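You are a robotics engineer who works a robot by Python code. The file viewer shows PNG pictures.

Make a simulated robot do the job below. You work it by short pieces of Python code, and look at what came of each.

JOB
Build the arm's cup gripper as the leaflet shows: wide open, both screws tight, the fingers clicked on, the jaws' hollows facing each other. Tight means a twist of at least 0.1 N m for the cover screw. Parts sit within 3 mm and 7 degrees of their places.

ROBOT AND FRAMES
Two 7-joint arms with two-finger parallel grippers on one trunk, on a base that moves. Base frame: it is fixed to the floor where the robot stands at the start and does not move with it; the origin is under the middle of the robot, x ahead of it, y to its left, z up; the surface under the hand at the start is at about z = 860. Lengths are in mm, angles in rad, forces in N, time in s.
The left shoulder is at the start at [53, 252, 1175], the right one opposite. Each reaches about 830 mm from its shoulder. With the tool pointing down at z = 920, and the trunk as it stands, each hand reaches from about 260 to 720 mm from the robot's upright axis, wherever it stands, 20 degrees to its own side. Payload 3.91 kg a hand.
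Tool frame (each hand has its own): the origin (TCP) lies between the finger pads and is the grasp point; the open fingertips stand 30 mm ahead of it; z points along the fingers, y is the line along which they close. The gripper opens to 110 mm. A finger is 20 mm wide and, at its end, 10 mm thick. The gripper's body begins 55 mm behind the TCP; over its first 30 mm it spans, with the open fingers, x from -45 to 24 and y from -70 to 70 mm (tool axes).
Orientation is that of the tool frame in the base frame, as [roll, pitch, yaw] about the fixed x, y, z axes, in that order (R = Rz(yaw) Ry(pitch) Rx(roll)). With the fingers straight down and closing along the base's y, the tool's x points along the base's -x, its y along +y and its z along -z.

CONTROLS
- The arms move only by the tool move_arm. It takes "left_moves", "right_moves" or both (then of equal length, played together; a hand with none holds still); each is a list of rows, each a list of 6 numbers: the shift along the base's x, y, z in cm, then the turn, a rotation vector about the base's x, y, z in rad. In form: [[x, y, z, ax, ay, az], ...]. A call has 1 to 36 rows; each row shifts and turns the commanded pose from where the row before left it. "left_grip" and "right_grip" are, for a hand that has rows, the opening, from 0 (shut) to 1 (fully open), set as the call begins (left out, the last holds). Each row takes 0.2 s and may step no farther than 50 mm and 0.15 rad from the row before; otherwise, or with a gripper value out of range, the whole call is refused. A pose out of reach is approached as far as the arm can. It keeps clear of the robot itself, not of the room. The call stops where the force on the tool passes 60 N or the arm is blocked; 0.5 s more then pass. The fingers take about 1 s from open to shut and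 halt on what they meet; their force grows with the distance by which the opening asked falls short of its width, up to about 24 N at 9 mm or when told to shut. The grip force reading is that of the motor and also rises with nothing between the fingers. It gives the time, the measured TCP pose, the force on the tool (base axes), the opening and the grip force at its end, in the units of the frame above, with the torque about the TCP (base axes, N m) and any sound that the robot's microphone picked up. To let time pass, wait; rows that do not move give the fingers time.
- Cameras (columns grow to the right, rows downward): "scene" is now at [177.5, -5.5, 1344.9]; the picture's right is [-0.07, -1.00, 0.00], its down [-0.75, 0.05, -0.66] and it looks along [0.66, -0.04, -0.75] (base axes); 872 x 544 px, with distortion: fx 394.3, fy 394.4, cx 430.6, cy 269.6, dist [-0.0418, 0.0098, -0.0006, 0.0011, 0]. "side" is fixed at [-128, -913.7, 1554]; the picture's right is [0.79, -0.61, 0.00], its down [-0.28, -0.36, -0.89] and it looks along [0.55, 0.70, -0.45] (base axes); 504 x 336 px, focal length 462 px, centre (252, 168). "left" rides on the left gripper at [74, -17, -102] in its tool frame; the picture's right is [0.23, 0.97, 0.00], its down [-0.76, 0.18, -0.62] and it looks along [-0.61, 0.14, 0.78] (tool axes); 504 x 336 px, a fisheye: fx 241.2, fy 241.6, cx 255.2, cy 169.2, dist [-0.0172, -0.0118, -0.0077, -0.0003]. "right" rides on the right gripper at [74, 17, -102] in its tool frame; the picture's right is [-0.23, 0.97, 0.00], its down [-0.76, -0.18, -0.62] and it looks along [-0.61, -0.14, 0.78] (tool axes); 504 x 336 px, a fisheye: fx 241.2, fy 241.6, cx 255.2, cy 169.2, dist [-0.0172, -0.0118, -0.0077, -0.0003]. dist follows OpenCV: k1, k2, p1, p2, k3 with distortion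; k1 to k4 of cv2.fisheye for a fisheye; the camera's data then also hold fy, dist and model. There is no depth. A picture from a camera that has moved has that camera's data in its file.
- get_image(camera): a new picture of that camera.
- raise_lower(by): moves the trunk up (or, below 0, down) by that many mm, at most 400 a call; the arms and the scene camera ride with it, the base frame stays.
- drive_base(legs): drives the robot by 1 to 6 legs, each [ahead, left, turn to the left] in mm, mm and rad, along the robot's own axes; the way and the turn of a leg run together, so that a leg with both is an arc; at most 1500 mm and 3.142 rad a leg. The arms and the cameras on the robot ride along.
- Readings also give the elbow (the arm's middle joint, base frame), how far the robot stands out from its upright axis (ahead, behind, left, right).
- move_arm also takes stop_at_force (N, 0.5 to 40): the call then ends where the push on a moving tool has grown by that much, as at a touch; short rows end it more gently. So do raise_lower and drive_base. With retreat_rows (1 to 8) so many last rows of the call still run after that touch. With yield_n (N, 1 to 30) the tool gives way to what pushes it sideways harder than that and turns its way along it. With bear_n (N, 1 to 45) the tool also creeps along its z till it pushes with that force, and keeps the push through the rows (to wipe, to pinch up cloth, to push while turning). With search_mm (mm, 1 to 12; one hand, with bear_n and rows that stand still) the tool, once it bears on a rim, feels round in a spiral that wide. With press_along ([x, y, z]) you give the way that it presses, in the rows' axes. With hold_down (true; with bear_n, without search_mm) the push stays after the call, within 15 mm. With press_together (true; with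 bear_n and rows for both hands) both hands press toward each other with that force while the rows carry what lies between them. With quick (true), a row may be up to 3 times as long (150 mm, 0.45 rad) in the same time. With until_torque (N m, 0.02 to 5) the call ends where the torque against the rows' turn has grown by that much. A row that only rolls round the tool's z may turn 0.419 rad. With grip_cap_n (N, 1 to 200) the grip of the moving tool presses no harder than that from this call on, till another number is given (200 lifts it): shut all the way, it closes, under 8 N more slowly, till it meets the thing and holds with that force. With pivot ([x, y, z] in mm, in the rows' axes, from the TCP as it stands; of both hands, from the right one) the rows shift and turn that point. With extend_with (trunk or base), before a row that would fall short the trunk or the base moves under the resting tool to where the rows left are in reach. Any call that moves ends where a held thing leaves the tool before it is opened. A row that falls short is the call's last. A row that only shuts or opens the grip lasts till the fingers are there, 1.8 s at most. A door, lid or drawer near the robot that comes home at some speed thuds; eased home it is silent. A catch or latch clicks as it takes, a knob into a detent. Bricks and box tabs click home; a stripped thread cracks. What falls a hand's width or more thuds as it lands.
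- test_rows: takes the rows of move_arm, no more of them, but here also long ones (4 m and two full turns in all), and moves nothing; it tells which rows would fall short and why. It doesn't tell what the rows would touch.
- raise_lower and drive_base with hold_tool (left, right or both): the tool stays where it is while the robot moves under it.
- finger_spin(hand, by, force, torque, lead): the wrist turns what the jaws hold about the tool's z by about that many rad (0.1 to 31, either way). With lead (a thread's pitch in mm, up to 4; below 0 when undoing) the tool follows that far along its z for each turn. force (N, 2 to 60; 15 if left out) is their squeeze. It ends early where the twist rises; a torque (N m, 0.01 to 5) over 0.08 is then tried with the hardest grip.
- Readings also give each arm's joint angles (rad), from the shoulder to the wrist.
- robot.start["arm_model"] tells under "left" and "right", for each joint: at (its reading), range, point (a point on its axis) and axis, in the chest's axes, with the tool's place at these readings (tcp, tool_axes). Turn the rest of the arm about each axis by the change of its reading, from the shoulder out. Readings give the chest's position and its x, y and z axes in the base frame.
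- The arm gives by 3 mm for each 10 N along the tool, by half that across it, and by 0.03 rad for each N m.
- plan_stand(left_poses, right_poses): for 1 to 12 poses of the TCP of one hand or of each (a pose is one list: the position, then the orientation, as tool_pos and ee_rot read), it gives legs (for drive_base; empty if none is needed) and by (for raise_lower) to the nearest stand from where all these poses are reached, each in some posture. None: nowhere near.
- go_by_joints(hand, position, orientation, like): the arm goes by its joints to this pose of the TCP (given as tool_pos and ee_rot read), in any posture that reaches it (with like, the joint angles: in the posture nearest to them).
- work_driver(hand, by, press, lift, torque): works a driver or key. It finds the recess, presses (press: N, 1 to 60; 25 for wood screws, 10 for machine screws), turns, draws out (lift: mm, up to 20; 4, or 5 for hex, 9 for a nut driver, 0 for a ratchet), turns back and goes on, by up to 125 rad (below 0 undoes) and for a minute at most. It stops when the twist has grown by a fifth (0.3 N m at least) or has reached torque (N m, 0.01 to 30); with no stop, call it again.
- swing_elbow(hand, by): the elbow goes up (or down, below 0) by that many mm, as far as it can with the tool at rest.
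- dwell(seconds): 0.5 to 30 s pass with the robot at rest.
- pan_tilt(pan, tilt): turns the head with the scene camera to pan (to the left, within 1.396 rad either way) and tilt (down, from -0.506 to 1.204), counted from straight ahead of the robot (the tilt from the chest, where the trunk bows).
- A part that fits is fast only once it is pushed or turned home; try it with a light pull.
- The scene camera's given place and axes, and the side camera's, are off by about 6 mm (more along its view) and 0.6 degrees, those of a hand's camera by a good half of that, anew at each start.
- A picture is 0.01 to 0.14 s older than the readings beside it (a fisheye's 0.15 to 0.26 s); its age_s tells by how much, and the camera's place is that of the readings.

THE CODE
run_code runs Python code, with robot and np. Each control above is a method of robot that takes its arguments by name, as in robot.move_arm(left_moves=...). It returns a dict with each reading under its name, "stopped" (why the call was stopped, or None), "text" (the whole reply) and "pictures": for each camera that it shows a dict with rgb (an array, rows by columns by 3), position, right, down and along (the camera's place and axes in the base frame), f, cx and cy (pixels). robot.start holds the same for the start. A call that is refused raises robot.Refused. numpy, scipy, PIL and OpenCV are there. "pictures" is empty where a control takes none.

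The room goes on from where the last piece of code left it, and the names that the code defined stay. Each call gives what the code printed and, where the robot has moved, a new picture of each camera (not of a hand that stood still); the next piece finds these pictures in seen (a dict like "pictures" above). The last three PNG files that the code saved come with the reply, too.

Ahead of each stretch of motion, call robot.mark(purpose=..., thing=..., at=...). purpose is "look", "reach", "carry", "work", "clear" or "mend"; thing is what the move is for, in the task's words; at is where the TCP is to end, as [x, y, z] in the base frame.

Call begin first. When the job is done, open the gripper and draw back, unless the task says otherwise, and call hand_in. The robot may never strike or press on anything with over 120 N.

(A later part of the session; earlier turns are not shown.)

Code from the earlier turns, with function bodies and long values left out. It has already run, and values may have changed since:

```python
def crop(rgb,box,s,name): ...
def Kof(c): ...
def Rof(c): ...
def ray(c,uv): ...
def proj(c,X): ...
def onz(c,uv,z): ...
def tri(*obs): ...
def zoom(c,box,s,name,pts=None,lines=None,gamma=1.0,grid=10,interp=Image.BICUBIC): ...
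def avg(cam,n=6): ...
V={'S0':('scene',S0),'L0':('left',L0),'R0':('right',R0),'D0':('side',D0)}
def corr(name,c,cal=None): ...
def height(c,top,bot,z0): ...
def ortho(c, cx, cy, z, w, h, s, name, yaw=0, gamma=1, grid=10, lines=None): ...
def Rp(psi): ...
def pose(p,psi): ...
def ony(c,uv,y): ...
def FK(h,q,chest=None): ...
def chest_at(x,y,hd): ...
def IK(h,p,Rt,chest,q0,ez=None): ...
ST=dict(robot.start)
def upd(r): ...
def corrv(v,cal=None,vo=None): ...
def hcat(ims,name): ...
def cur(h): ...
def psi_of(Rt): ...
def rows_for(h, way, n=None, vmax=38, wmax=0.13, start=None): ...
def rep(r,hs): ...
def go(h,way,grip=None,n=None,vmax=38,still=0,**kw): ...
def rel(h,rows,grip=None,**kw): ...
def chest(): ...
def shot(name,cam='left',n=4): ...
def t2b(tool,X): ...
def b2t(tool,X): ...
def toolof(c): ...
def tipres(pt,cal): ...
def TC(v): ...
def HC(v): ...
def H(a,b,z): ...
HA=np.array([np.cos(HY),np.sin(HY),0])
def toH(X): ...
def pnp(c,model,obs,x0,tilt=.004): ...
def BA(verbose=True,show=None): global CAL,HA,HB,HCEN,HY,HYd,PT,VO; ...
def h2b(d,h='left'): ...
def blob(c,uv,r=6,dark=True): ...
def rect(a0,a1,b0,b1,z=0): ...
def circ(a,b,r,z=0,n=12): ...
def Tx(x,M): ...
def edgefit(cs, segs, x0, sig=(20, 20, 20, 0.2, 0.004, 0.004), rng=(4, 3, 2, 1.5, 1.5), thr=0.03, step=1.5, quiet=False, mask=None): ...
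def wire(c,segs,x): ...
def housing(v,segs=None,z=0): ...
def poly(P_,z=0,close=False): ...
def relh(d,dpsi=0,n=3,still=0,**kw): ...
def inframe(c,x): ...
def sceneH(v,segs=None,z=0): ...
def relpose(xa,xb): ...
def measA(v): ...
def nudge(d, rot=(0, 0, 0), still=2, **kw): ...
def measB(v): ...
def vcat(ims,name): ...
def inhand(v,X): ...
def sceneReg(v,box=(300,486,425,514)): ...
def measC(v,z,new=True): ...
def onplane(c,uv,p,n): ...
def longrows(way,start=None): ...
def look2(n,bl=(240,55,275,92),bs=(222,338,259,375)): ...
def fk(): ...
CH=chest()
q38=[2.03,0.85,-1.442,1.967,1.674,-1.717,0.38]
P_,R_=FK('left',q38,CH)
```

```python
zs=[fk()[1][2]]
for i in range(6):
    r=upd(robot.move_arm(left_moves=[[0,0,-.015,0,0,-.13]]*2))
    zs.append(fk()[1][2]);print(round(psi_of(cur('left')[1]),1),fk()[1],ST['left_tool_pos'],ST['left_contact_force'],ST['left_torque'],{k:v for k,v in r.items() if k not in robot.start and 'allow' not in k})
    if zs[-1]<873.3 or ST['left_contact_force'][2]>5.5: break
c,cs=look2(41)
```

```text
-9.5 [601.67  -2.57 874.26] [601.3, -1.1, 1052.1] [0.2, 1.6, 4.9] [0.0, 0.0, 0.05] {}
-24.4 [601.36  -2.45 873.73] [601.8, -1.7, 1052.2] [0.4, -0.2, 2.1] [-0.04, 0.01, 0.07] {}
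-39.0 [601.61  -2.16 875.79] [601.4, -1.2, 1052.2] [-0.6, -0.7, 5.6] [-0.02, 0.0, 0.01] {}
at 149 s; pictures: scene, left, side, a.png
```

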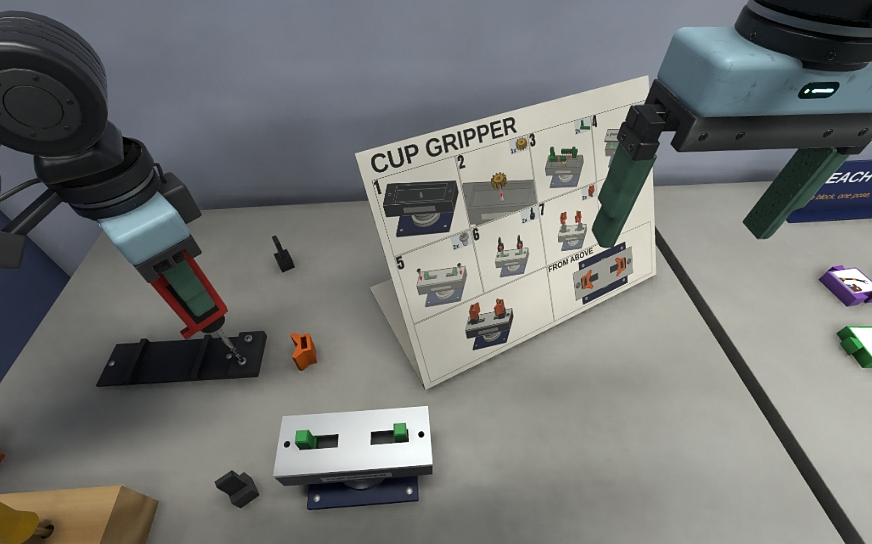

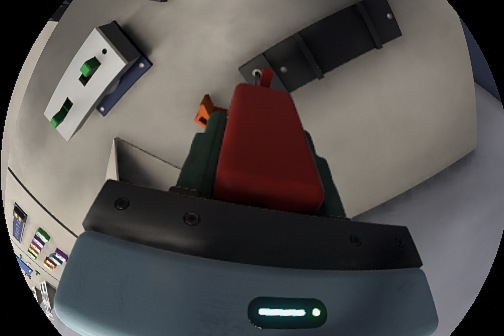

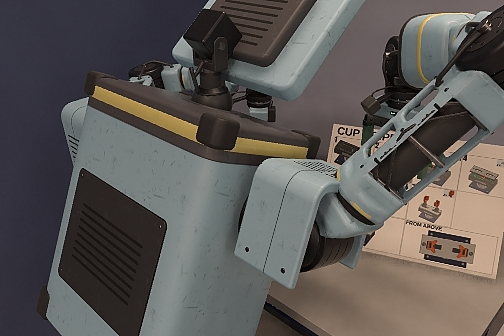

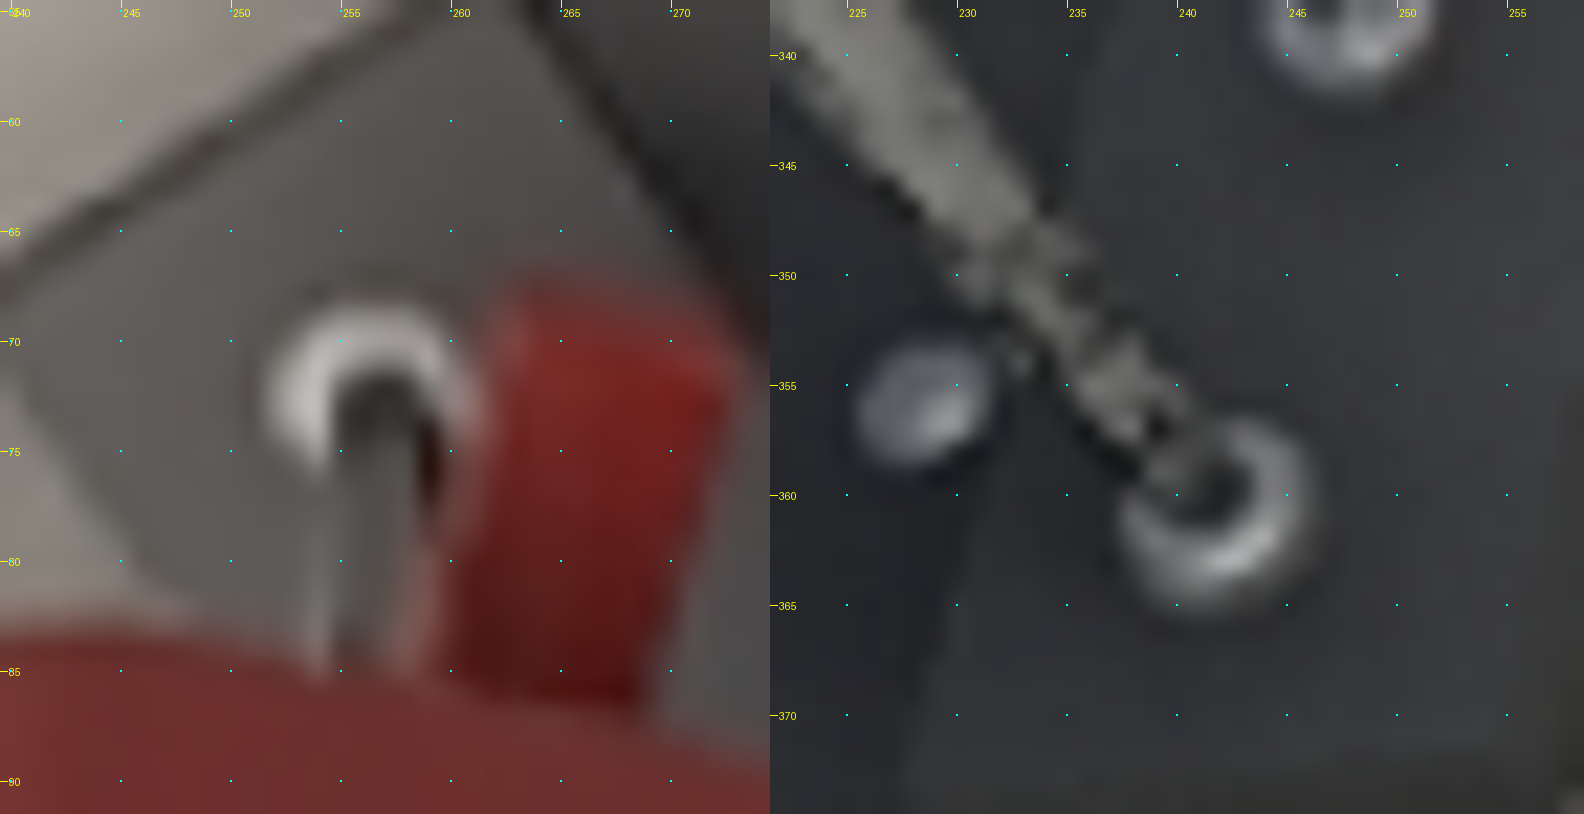

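```python
r=rel('left',[[0,0,1.5]]*4+[[0,0,2.5]]*2+[[0,0,0],[0,0,0]])
c,cs=look2(42)
```

```text
left t 155.2 pos [ 600.2   -0.4 1060.9] psi -39.05 tilt [-0.17 -0.16] F [0.3, -0.3, -3.7] T [-0.02, 0.02, 0.02] w 41.6 gf 23.6 
   q [2.04, 0.853, -1.419, 1.962, 1.691, -1.74, 0.298] elbow [407.4, 232.0, 1200.3] chest [220.0, -281.9, 1181.2]
   stopped: None {'left_mean force': [-0.01, 0.12, -2.79], 'right_mean force': [0.09, -0.08, -0.12], "left joints allow a turn about the tool's z of": [3.316, -2.618]}
at 155 s; pictures: scene, left, side, a.png
```

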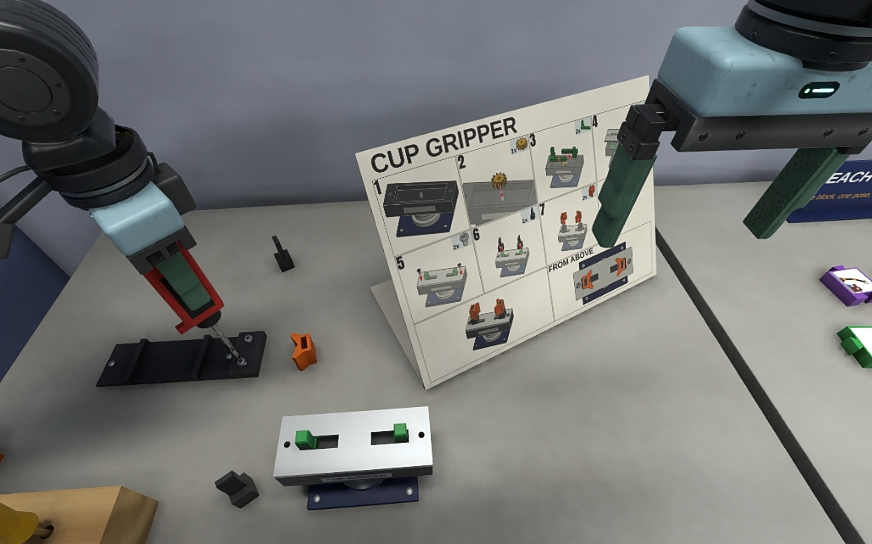

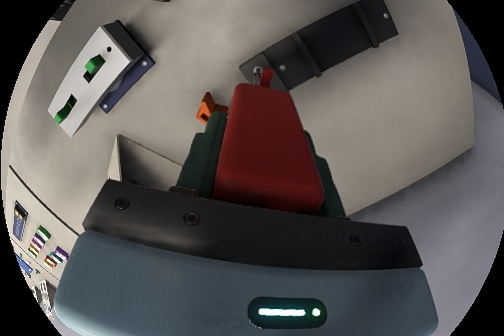

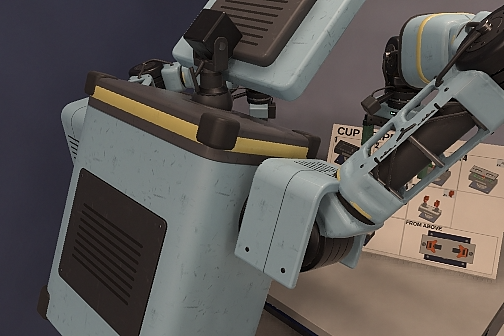

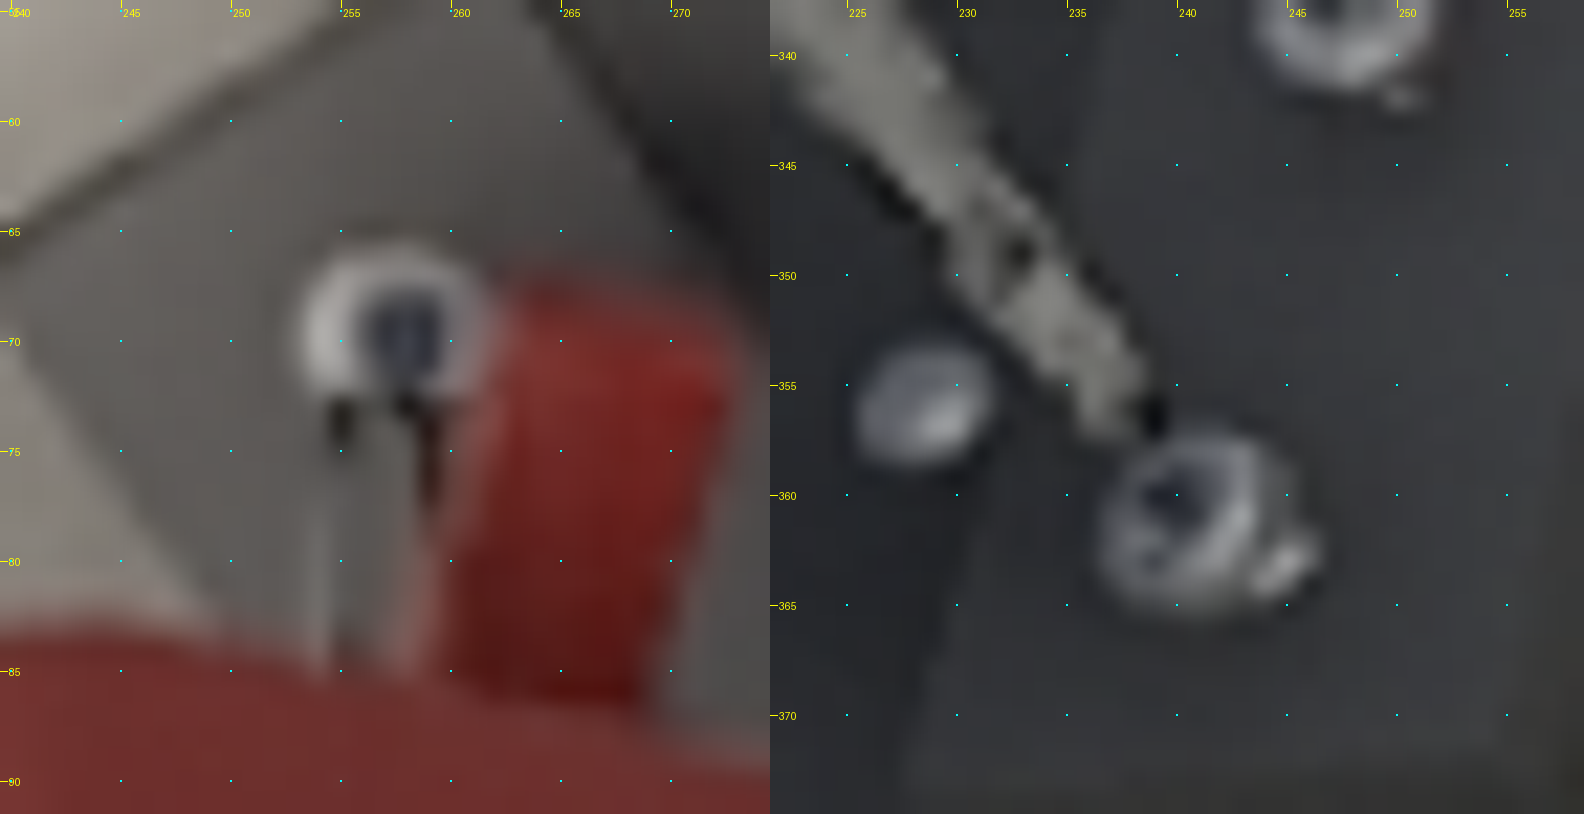

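```python
HP=np.array([383.0,170.0,1040.]);print(toolof(V['L34'][1])[0],toolof(V['L33'][1])[0])
robot.mark(purpose='mend',thing='electric driver back to its block',at=HP.tolist())
p=cur('left')[0]
w=[(p+[-3,3,22],None),((545,60,1115),-22),((450,158,1120),4),(HP+[0,0,72],8.5)]
r=go('left',w,vmax=30,still=3)
c=shot('L43',n=6);cs=shot('S43','scene',n=8)
TIPH=np.array([0.5,-.5,-176.3])
hcat([zoom(c,(235,50,280,95),18,None,grid=5,gamma=.7,pts=proj(HC('L43'),[TIPH,TIPH-[0,0,8]])),zoom(cs,(222,328,267,373),18,None,grid=5,gamma=.7)],'a.png')
```

```text
[ 383.08  169.05 1038.55] [ 382.7   168.99 1038.87]
left t 158.5 pos [ 382.   170.  1111.3] psi 8.40 tilt [-0.23  0.14] F [0.1, -0.5, -3.2] T [-0.04, -0.05, -0.05] w 41.6 gf 23.3 
   q [2.227, 1.724, -1.311, 2.37, 1.936, -1.953, 0.717] elbow [130.2, 296.5, 1177.3] chest [220.4, -280.9, 1182.7]
   stopped: None {'left_mean force': [-0.37, -0.17, -3.0], 'right_mean force': [0.26, -0.26, -0.14], "left joints allow a turn about the tool's z of": [3.665, -2.269]}
at 159 s; pictures: scene, left, side, a.png
```

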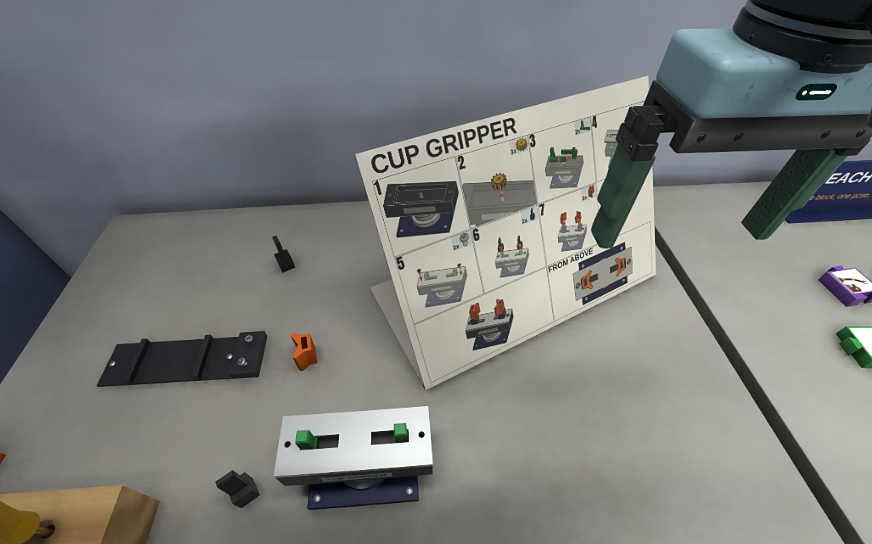

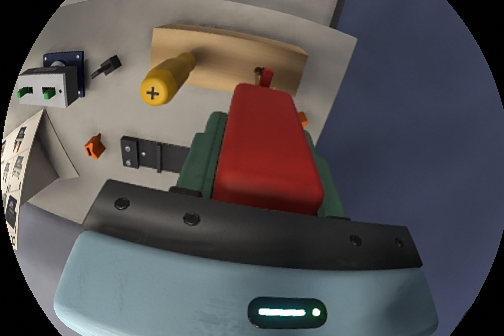

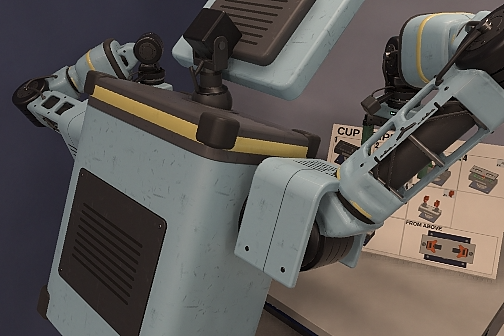

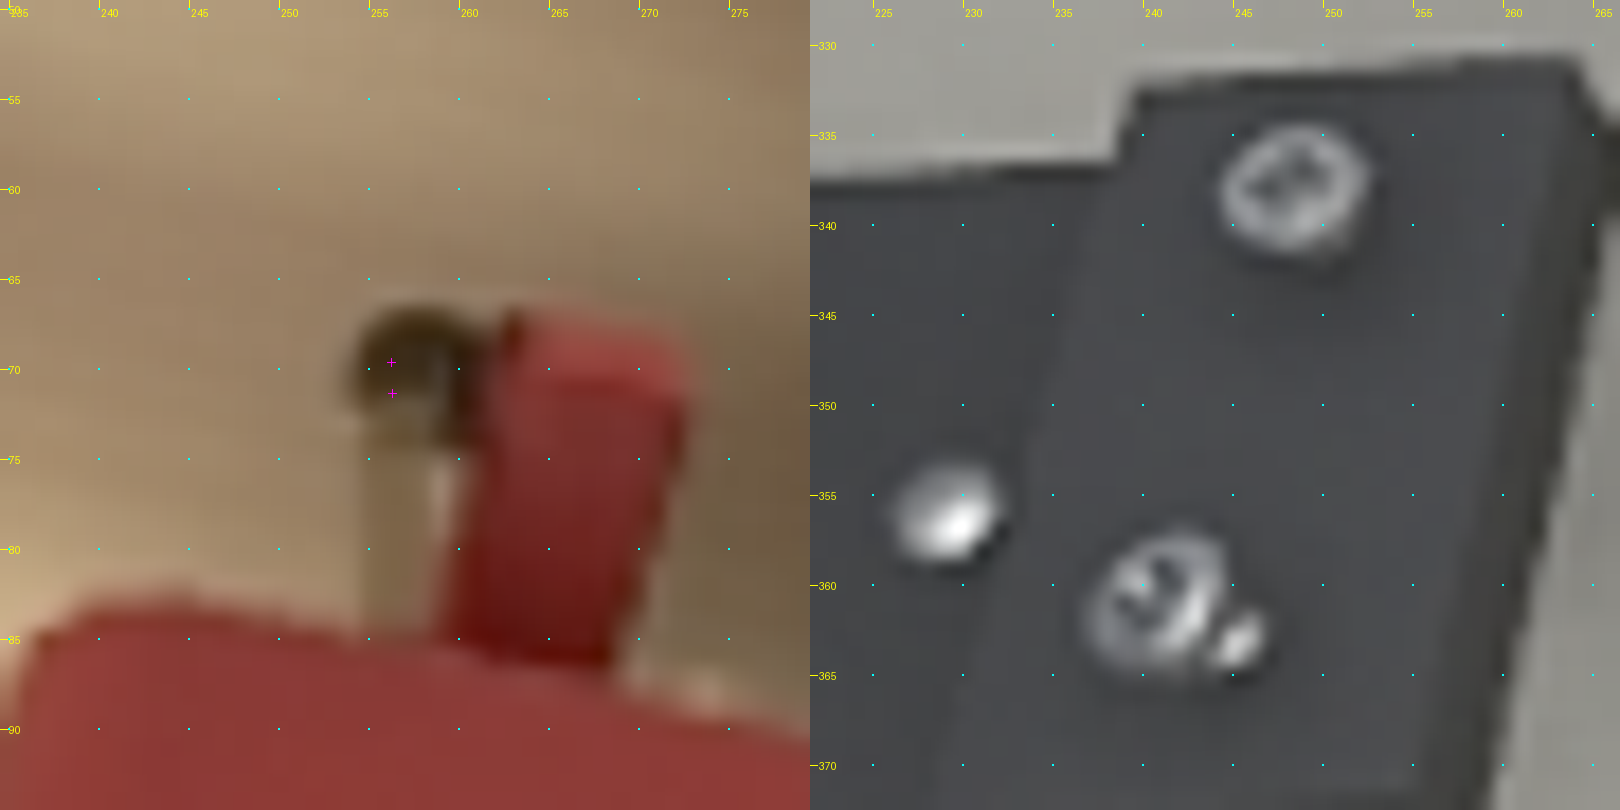

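```python
r=rel('left',[h2b([.5,1.1,-4]).tolist()]+[[0,0,-5]]*12+[[0,0,-2.5]]*6,stop_at_force=4)
```

```text
left t 160.1 pos [ 384.4  170.9 1093.6] psi 8.34 tilt [-0.33  0.42] F [-0.6, 0.5, -3.4] T [0.03, 0.17, 0.04] w 41.6 gf 24.2 
   q [2.187, 1.751, -1.34, 2.386, 1.887, -1.906, 0.689] elbow [122.8, 293.4, 1174.4] chest [220.2, -280.8, 1182.6]
   stopped: stopped in row 6 (left hand): the force on the tool changed by as much as was asked; the commanded pose now lies on the row's line, as far along as the tool got {"left joints allow a turn about the tool's z of": [3.665, -2.269], 'stopped in row 6 (left hand)': "the force on the tool changed by as much as was asked; the commanded pose now lies on the row's line, as far along as the tool got"}
at 160 s; pictures: scene, left, side
```

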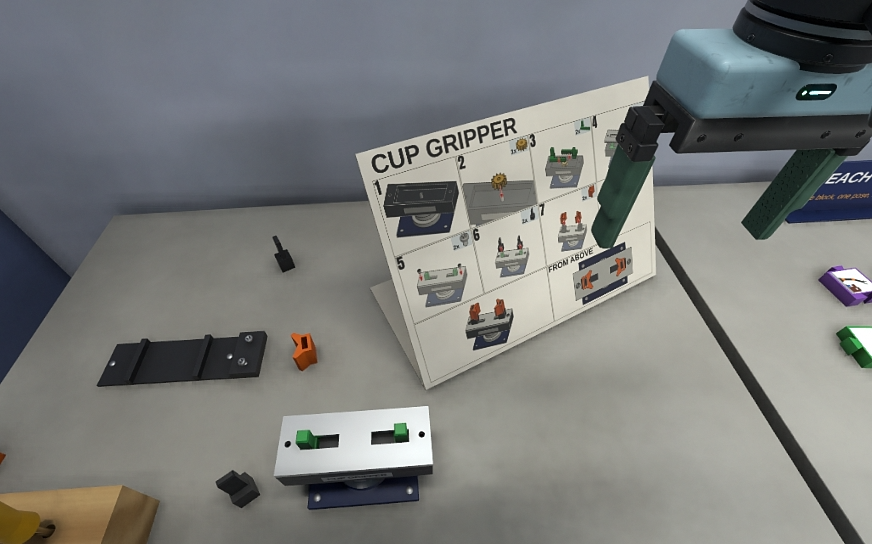

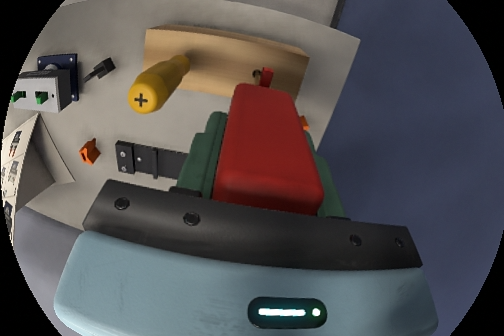

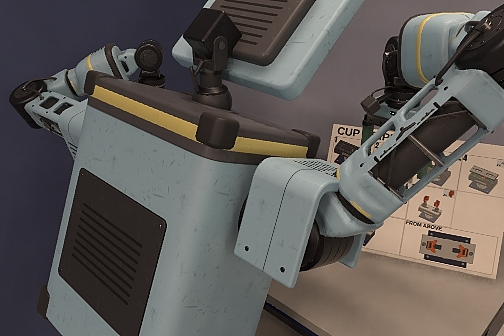

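```python
r=rel('left',[[-1.4,-.3,0]]+[[0,0,-3]]*2+[[0,0,-5]]*8+[[0,0,-2.5]]*6,stop_at_force=5)
```

```text
left t 164.0 pos [ 382.6  169.8 1039.6] psi 8.51 tilt [0.03 0.06] F [0.7, -0.7, -3.0] T [-0.02, -0.02, -0.01] w 41.6 gf 23.4 
   q [2.075, 1.817, -1.442, 2.452, 1.733, -1.74, 0.651] elbow [106.2, 291.8, 1175.4] chest [220.3, -281.0, 1182.6]
   stopped: stopped in row 17 (left hand): the force on the tool changed by as much as was asked; the commanded pose now lies on the row's line, as far along as the tool got {"left joints allow a turn about the tool's z of": [3.665, -2.269], 'stopped in row 17 (left hand)': "the force on the tool changed by as much as was asked; the commanded pose now lies on the row's line, as far along as the tool got"}
at 164 s; pictures: scene, left, side
```

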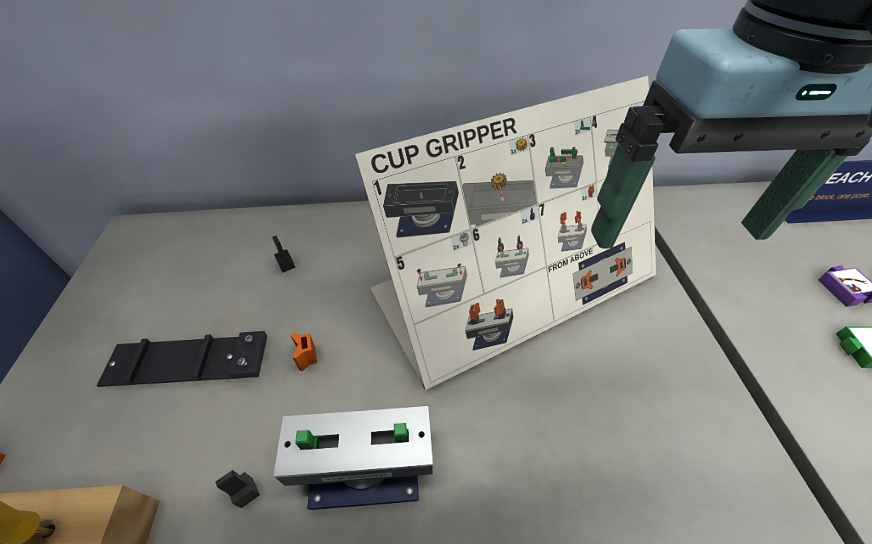

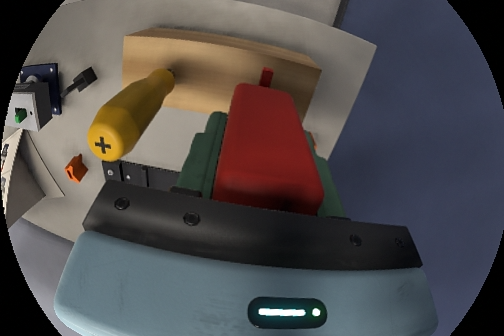

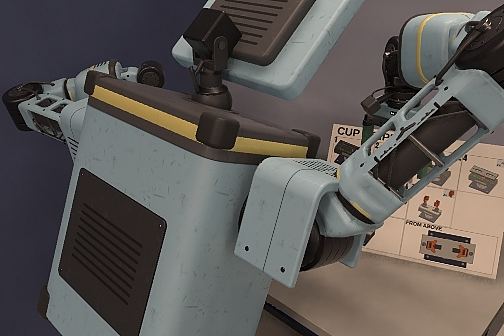

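```python
cs=corrv('S43');a_=onz(cs,(248.4,337.8),878);b_=onz(cs,(240.5,360.7),878);print(a_,b_,b_-(a_-34*HA))
robot.mark(purpose='clear',thing='electric driver',at=[520,120,1085])
r=rel('left',[[0,0,-.6],[0,0,0],[0,0,0]],grip=62/110)
p=cur('left')[0]
r=go('left',[(p+[3,0,30],None),(p+45*HA+[0,0,58],None),((520,120,1085),-20)],vmax=34)
robot.mark(purpose='reach',thing='first screw',at=[b_[0],b_[1],906])
r=upd(robot.swing_elbow(hand='left',by=130));rep(r,'left')
```

```text
[636.75   1.74 878.  ] [601.82  -0.49 878.  ] [-1.29  2.72  0.  ]
left t 164.9 pos [ 383.9  171.  1036.8] psi 8.51 tilt [0.03 0.06] F [0.3, -0.5, 0.0] T [-0.03, 0.02, 0.0] w 61.7 gf 0.0 
   q [2.072, 1.815, -1.445, 2.45, 1.728, -1.737, 0.651] elbow [106.2, 291.8, 1175.4] chest [220.3, -281.1, 1182.7]
   stopped: None {'left_mean force': [-0.2, 0.0, -0.17], 'right_mean force': [-0.13, 0.06, -0.08], "left joints allow a turn about the tool's z of": [3.665, -2.269]}
left t 167.3 pos [ 520.4  119.4 1085.6] psi -20.26 tilt [0.24 0.4 ] F [-0.4, 0.3, 0.2] T [0.0, 0.05, -0.01] w 61.7 gf 0.1 
   q [2.077, 1.278, -1.368, 2.121, 1.765, -1.822, 0.377] elbow [279.4, 297.6, 1195.3] chest [220.3, -281.1, 1183.2]
   stopped: None {"left joints allow a turn about the tool's z of": [3.316, -2.618]}
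left t 169.3 pos [ 519.2  120.5 1085.8] psi -19.92 tilt [0.17 0.37] F [0.0, -0.4, 0.8] T [0.0, 0.01, -0.01] w 61.7 gf 0.1 
   q [2.943, 1.183, -2.381, 2.122, 1.911, -1.518, 0.295] elbow [254.9, 282.2, 1284.8] chest [220.1, -281.2, 1183.0]
   stopped: None {'left hand out of reach, approached as far as the arm can': 'row 1'}
at 169 s; pictures: scene, left, side
```

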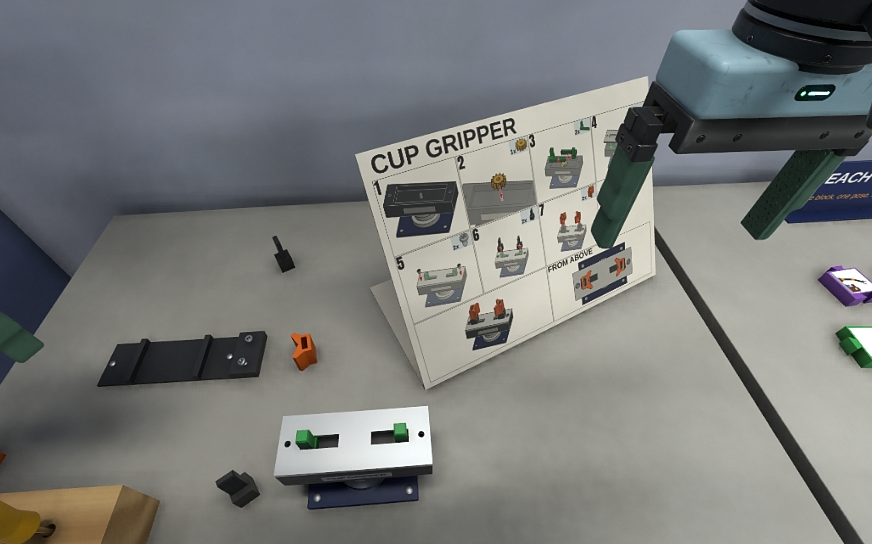

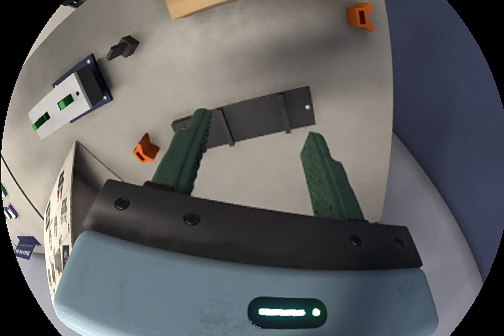

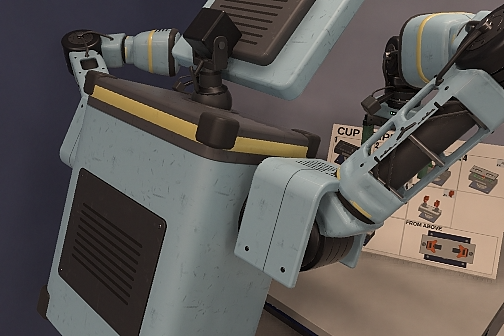

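```python
h2=a_-34*HA
r=go('left',[((590,15,985),20),((h2[0],h2[1],935),30),((h2[0],h2[1],920),30)],grip=26/110,still=3)
c=shot('L44',n=6);cs=shot('S44','scene',n=6)
hcat([zoom(c,(215,75,315,165),9,None,grid=5,gamma=.7,pts=proj(c,[h2,a_])),zoom(cs,(215,320,275,380),12,None,grid=5,gamma=.7)],'a.png')
d=inhand('L44',h2);print(d)
hcat([ortho(HC('L44'),0,0,d[2]+k,40,40,18,None,grid=5,gamma=.7) for k in (0,-6.5)],'b.png')
```

```text
left t 172.0 pos [603.5  -3.5 920.3] psi 29.77 tilt [ 0.09 -0.34] F [0.2, -0.3, 0.1] T [0.03, -0.01, 0.01] w 25.9 gf 0.0 
   q [2.271, 0.752, -2.159, 1.962, 1.635, -1.14, 1.508] elbow [422.0, 210.1, 1237.5] chest [220.4, -281.0, 1182.3]
   stopped: None {'left_mean force': [0.1, -0.16, -0.02], 'right_mean force': [-0.12, -0.05, -0.21], "left joints allow a turn about the tool's z of": [4.363, -1.571]}
[  0.23   0.94 -42.73]
at 172 s; pictures: scene, left, side, a.png, b.png
```

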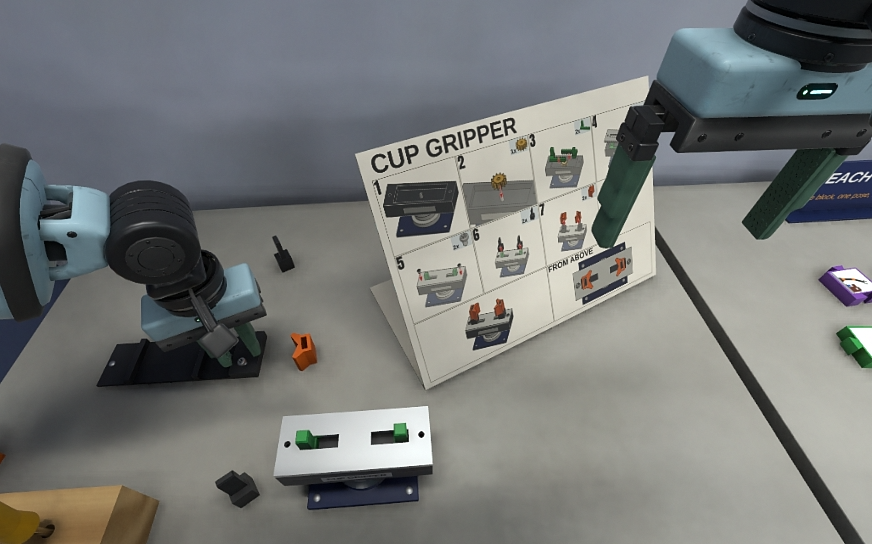

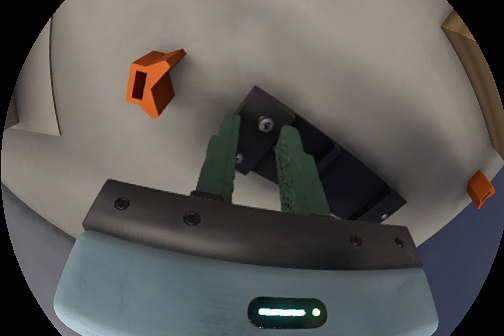

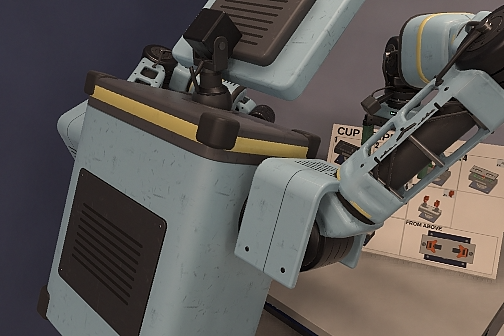

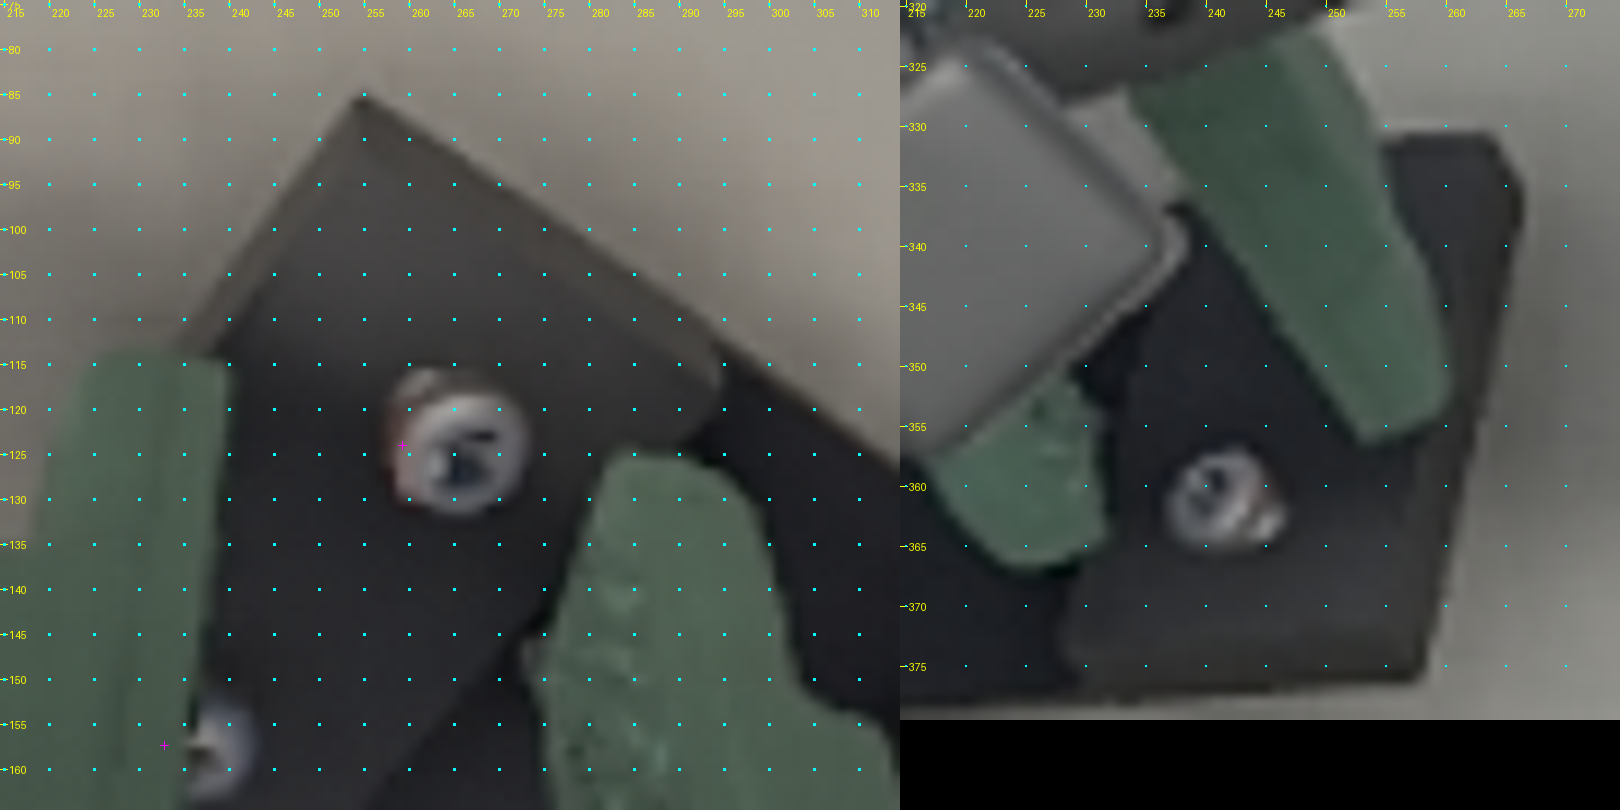

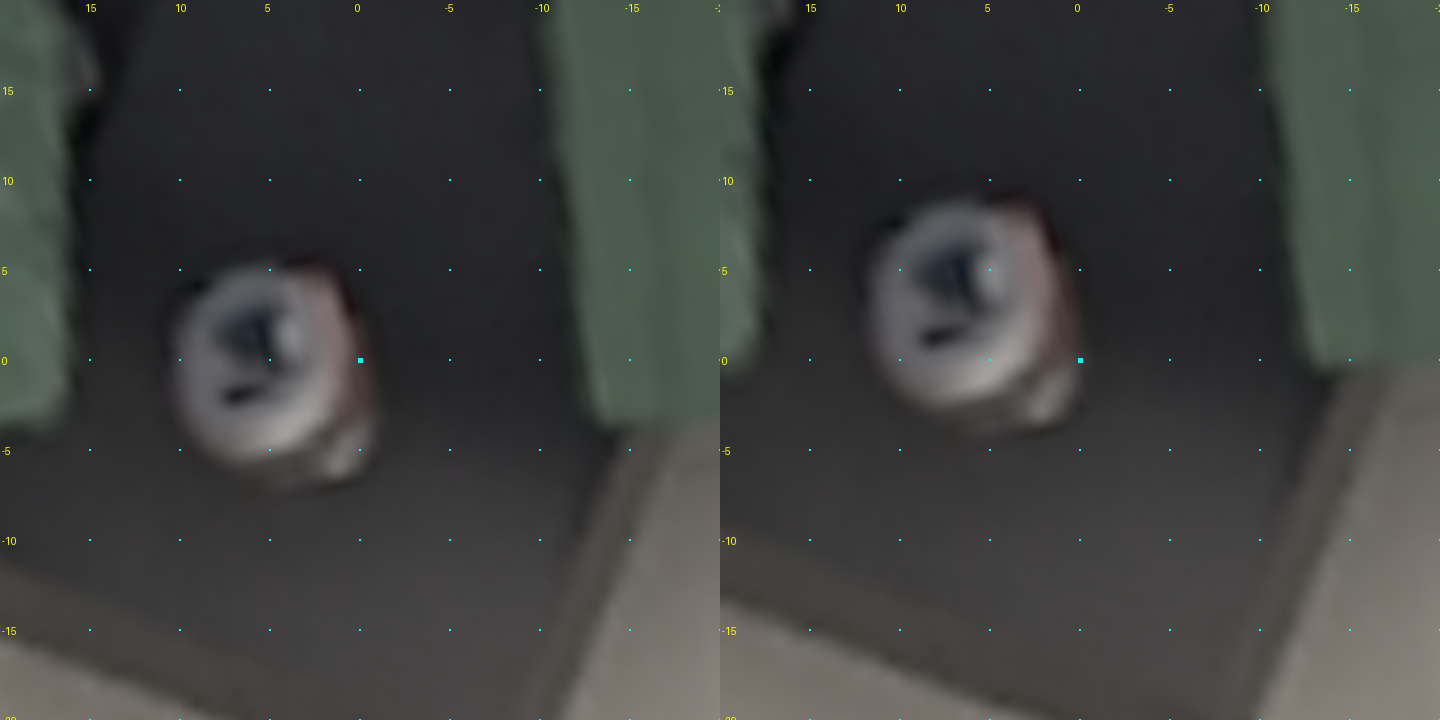

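```python
r=rel('left',[h2b([-.3,2.2,-4]).tolist(),[0,0,-4],[0,0,-3]]+[[0,0,-2]]*6,stop_at_force=3)
c=shot('L45',n=6);d=inhand('L45',h2);print(d)
hcat([ortho(HC('L45'),0,0,d[2]+k,40,40,18,None,grid=5,gamma=.7) for k in (0,-6.5)],'b.png')
```

```text
left t 174.1 pos [601.8  -3.  903.9] psi 29.77 tilt [ 0.09 -0.34] F [-0.3, 0.8, -0.3] T [0.0, -0.01, 0.04] w 25.9 gf 0.1 
   q [2.236, 0.75, -2.168, 1.958, 1.599, -1.115, 1.52] elbow [427.7, 213.3, 1228.2] chest [220.3, -281.1, 1182.3]
   stopped: stopped in row 8 (left hand): the force on the tool changed by as much as was asked; the commanded pose now lies on the row's line, as far along as the tool got {"left joints allow a turn about the tool's z of": [4.538, -1.396], 'stopped in row 8 (left hand)': "the force on the tool changed by as much as was asked; the commanded pose now lies on the row's line, as far along as the tool got"}
[  1.7   -0.06 -24.31]
at 174 s; pictures: scene, left, side, b.png
```

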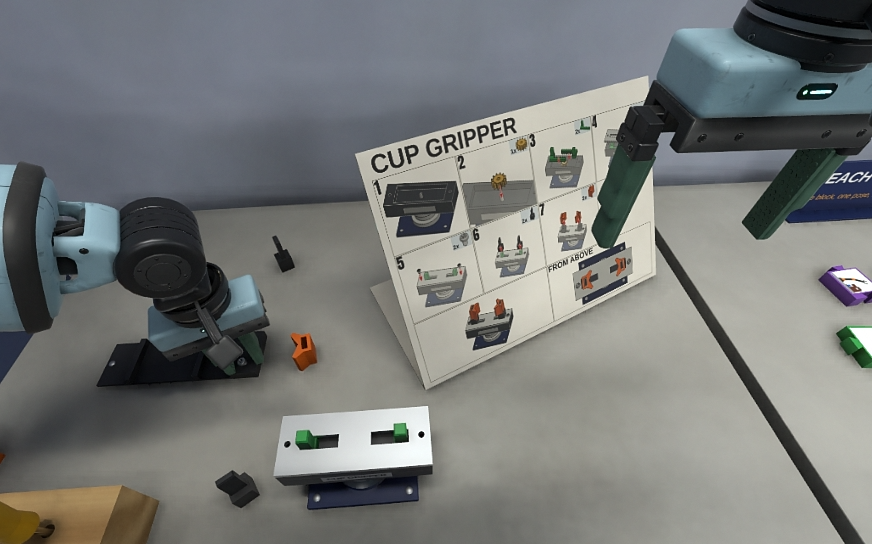

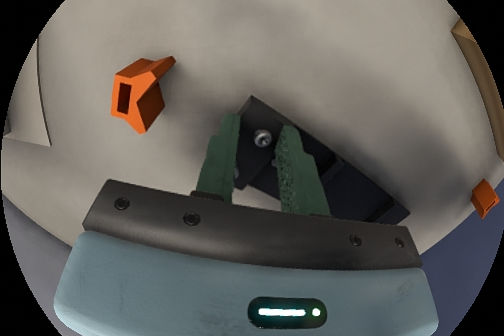

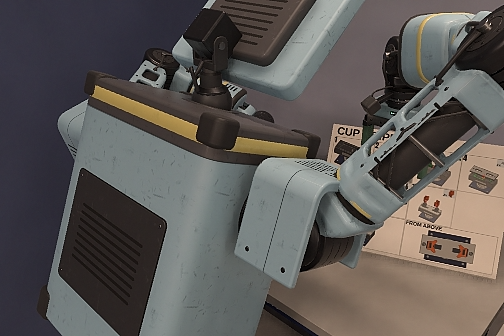

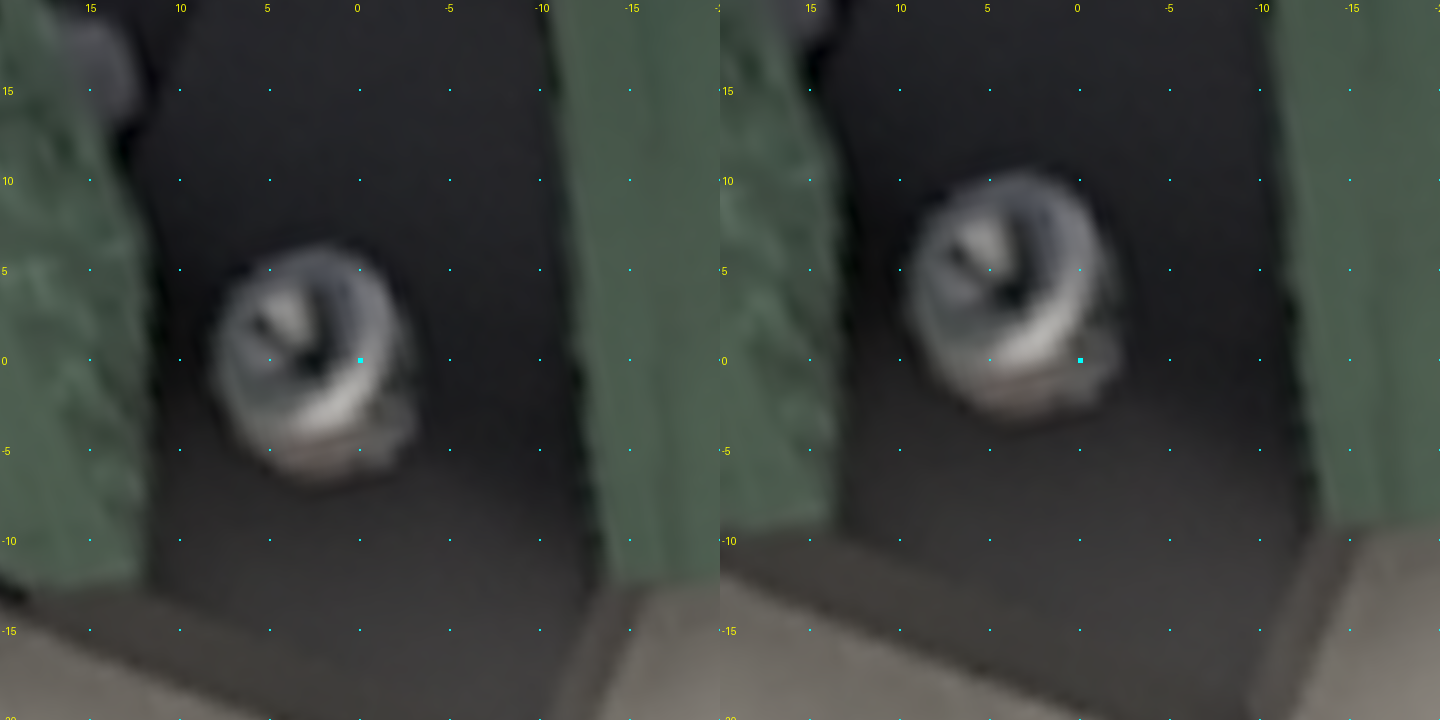

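```python
r=rel('left',[[0,0,0]],grip=0,grip_cap_n=7)
r=rel('left',[[0,0,0],[0,0,0]],grip=0,grip_cap_n=14)
c=shot('L46',n=6);cs=shot('S46','scene',n=6)
hcat([ortho(HC('L46'),0,0,-25.5,40,40,18,None,grid=5,gamma=.6),zoom(cs,(215,320,275,380),12,None,grid=5,gamma=.7)],'b.png')
```

```text
left t 175.4 pos [602.1  -4.2 905.1] psi 29.77 tilt [ 0.09 -0.34] F [0.3, 1.3, -0.5] T [0.01, 0.01, 0.01] w 10.3 gf 9.5 
   q [2.236, 0.749, -2.168, 1.958, 1.599, -1.117, 1.522] elbow [427.7, 213.3, 1228.2] chest [220.4, -281.0, 1182.3]
   stopped: None {'left_mean force': [-0.22, 0.21, 0.15], 'right_mean force': [0.21, 0.1, 0.16], "left joints allow a turn about the tool's z of": [4.538, -1.396]}
left t 175.9 pos [602.1  -4.2 905.1] psi 29.77 tilt [ 0.09 -0.34] F [-0.4, -0.5, 0.5] T [0.01, -0.03, -0.02] w 9.7 gf 13.9 
   q [2.236, 0.749, -2.168, 1.958, 1.599, -1.117, 1.522] elbow [427.7, 213.3, 1228.2] chest [220.4, -281.0, 1182.3]
   stopped: None {'left_mean force': [0.31, -0.13, 0.1], 'right_mean force': [-0.31, -0.06, 0.11], "left joints allow a turn about the tool's z of": [4.538, -1.396]}
at 176 s; pictures: scene, left, side, b.png
```

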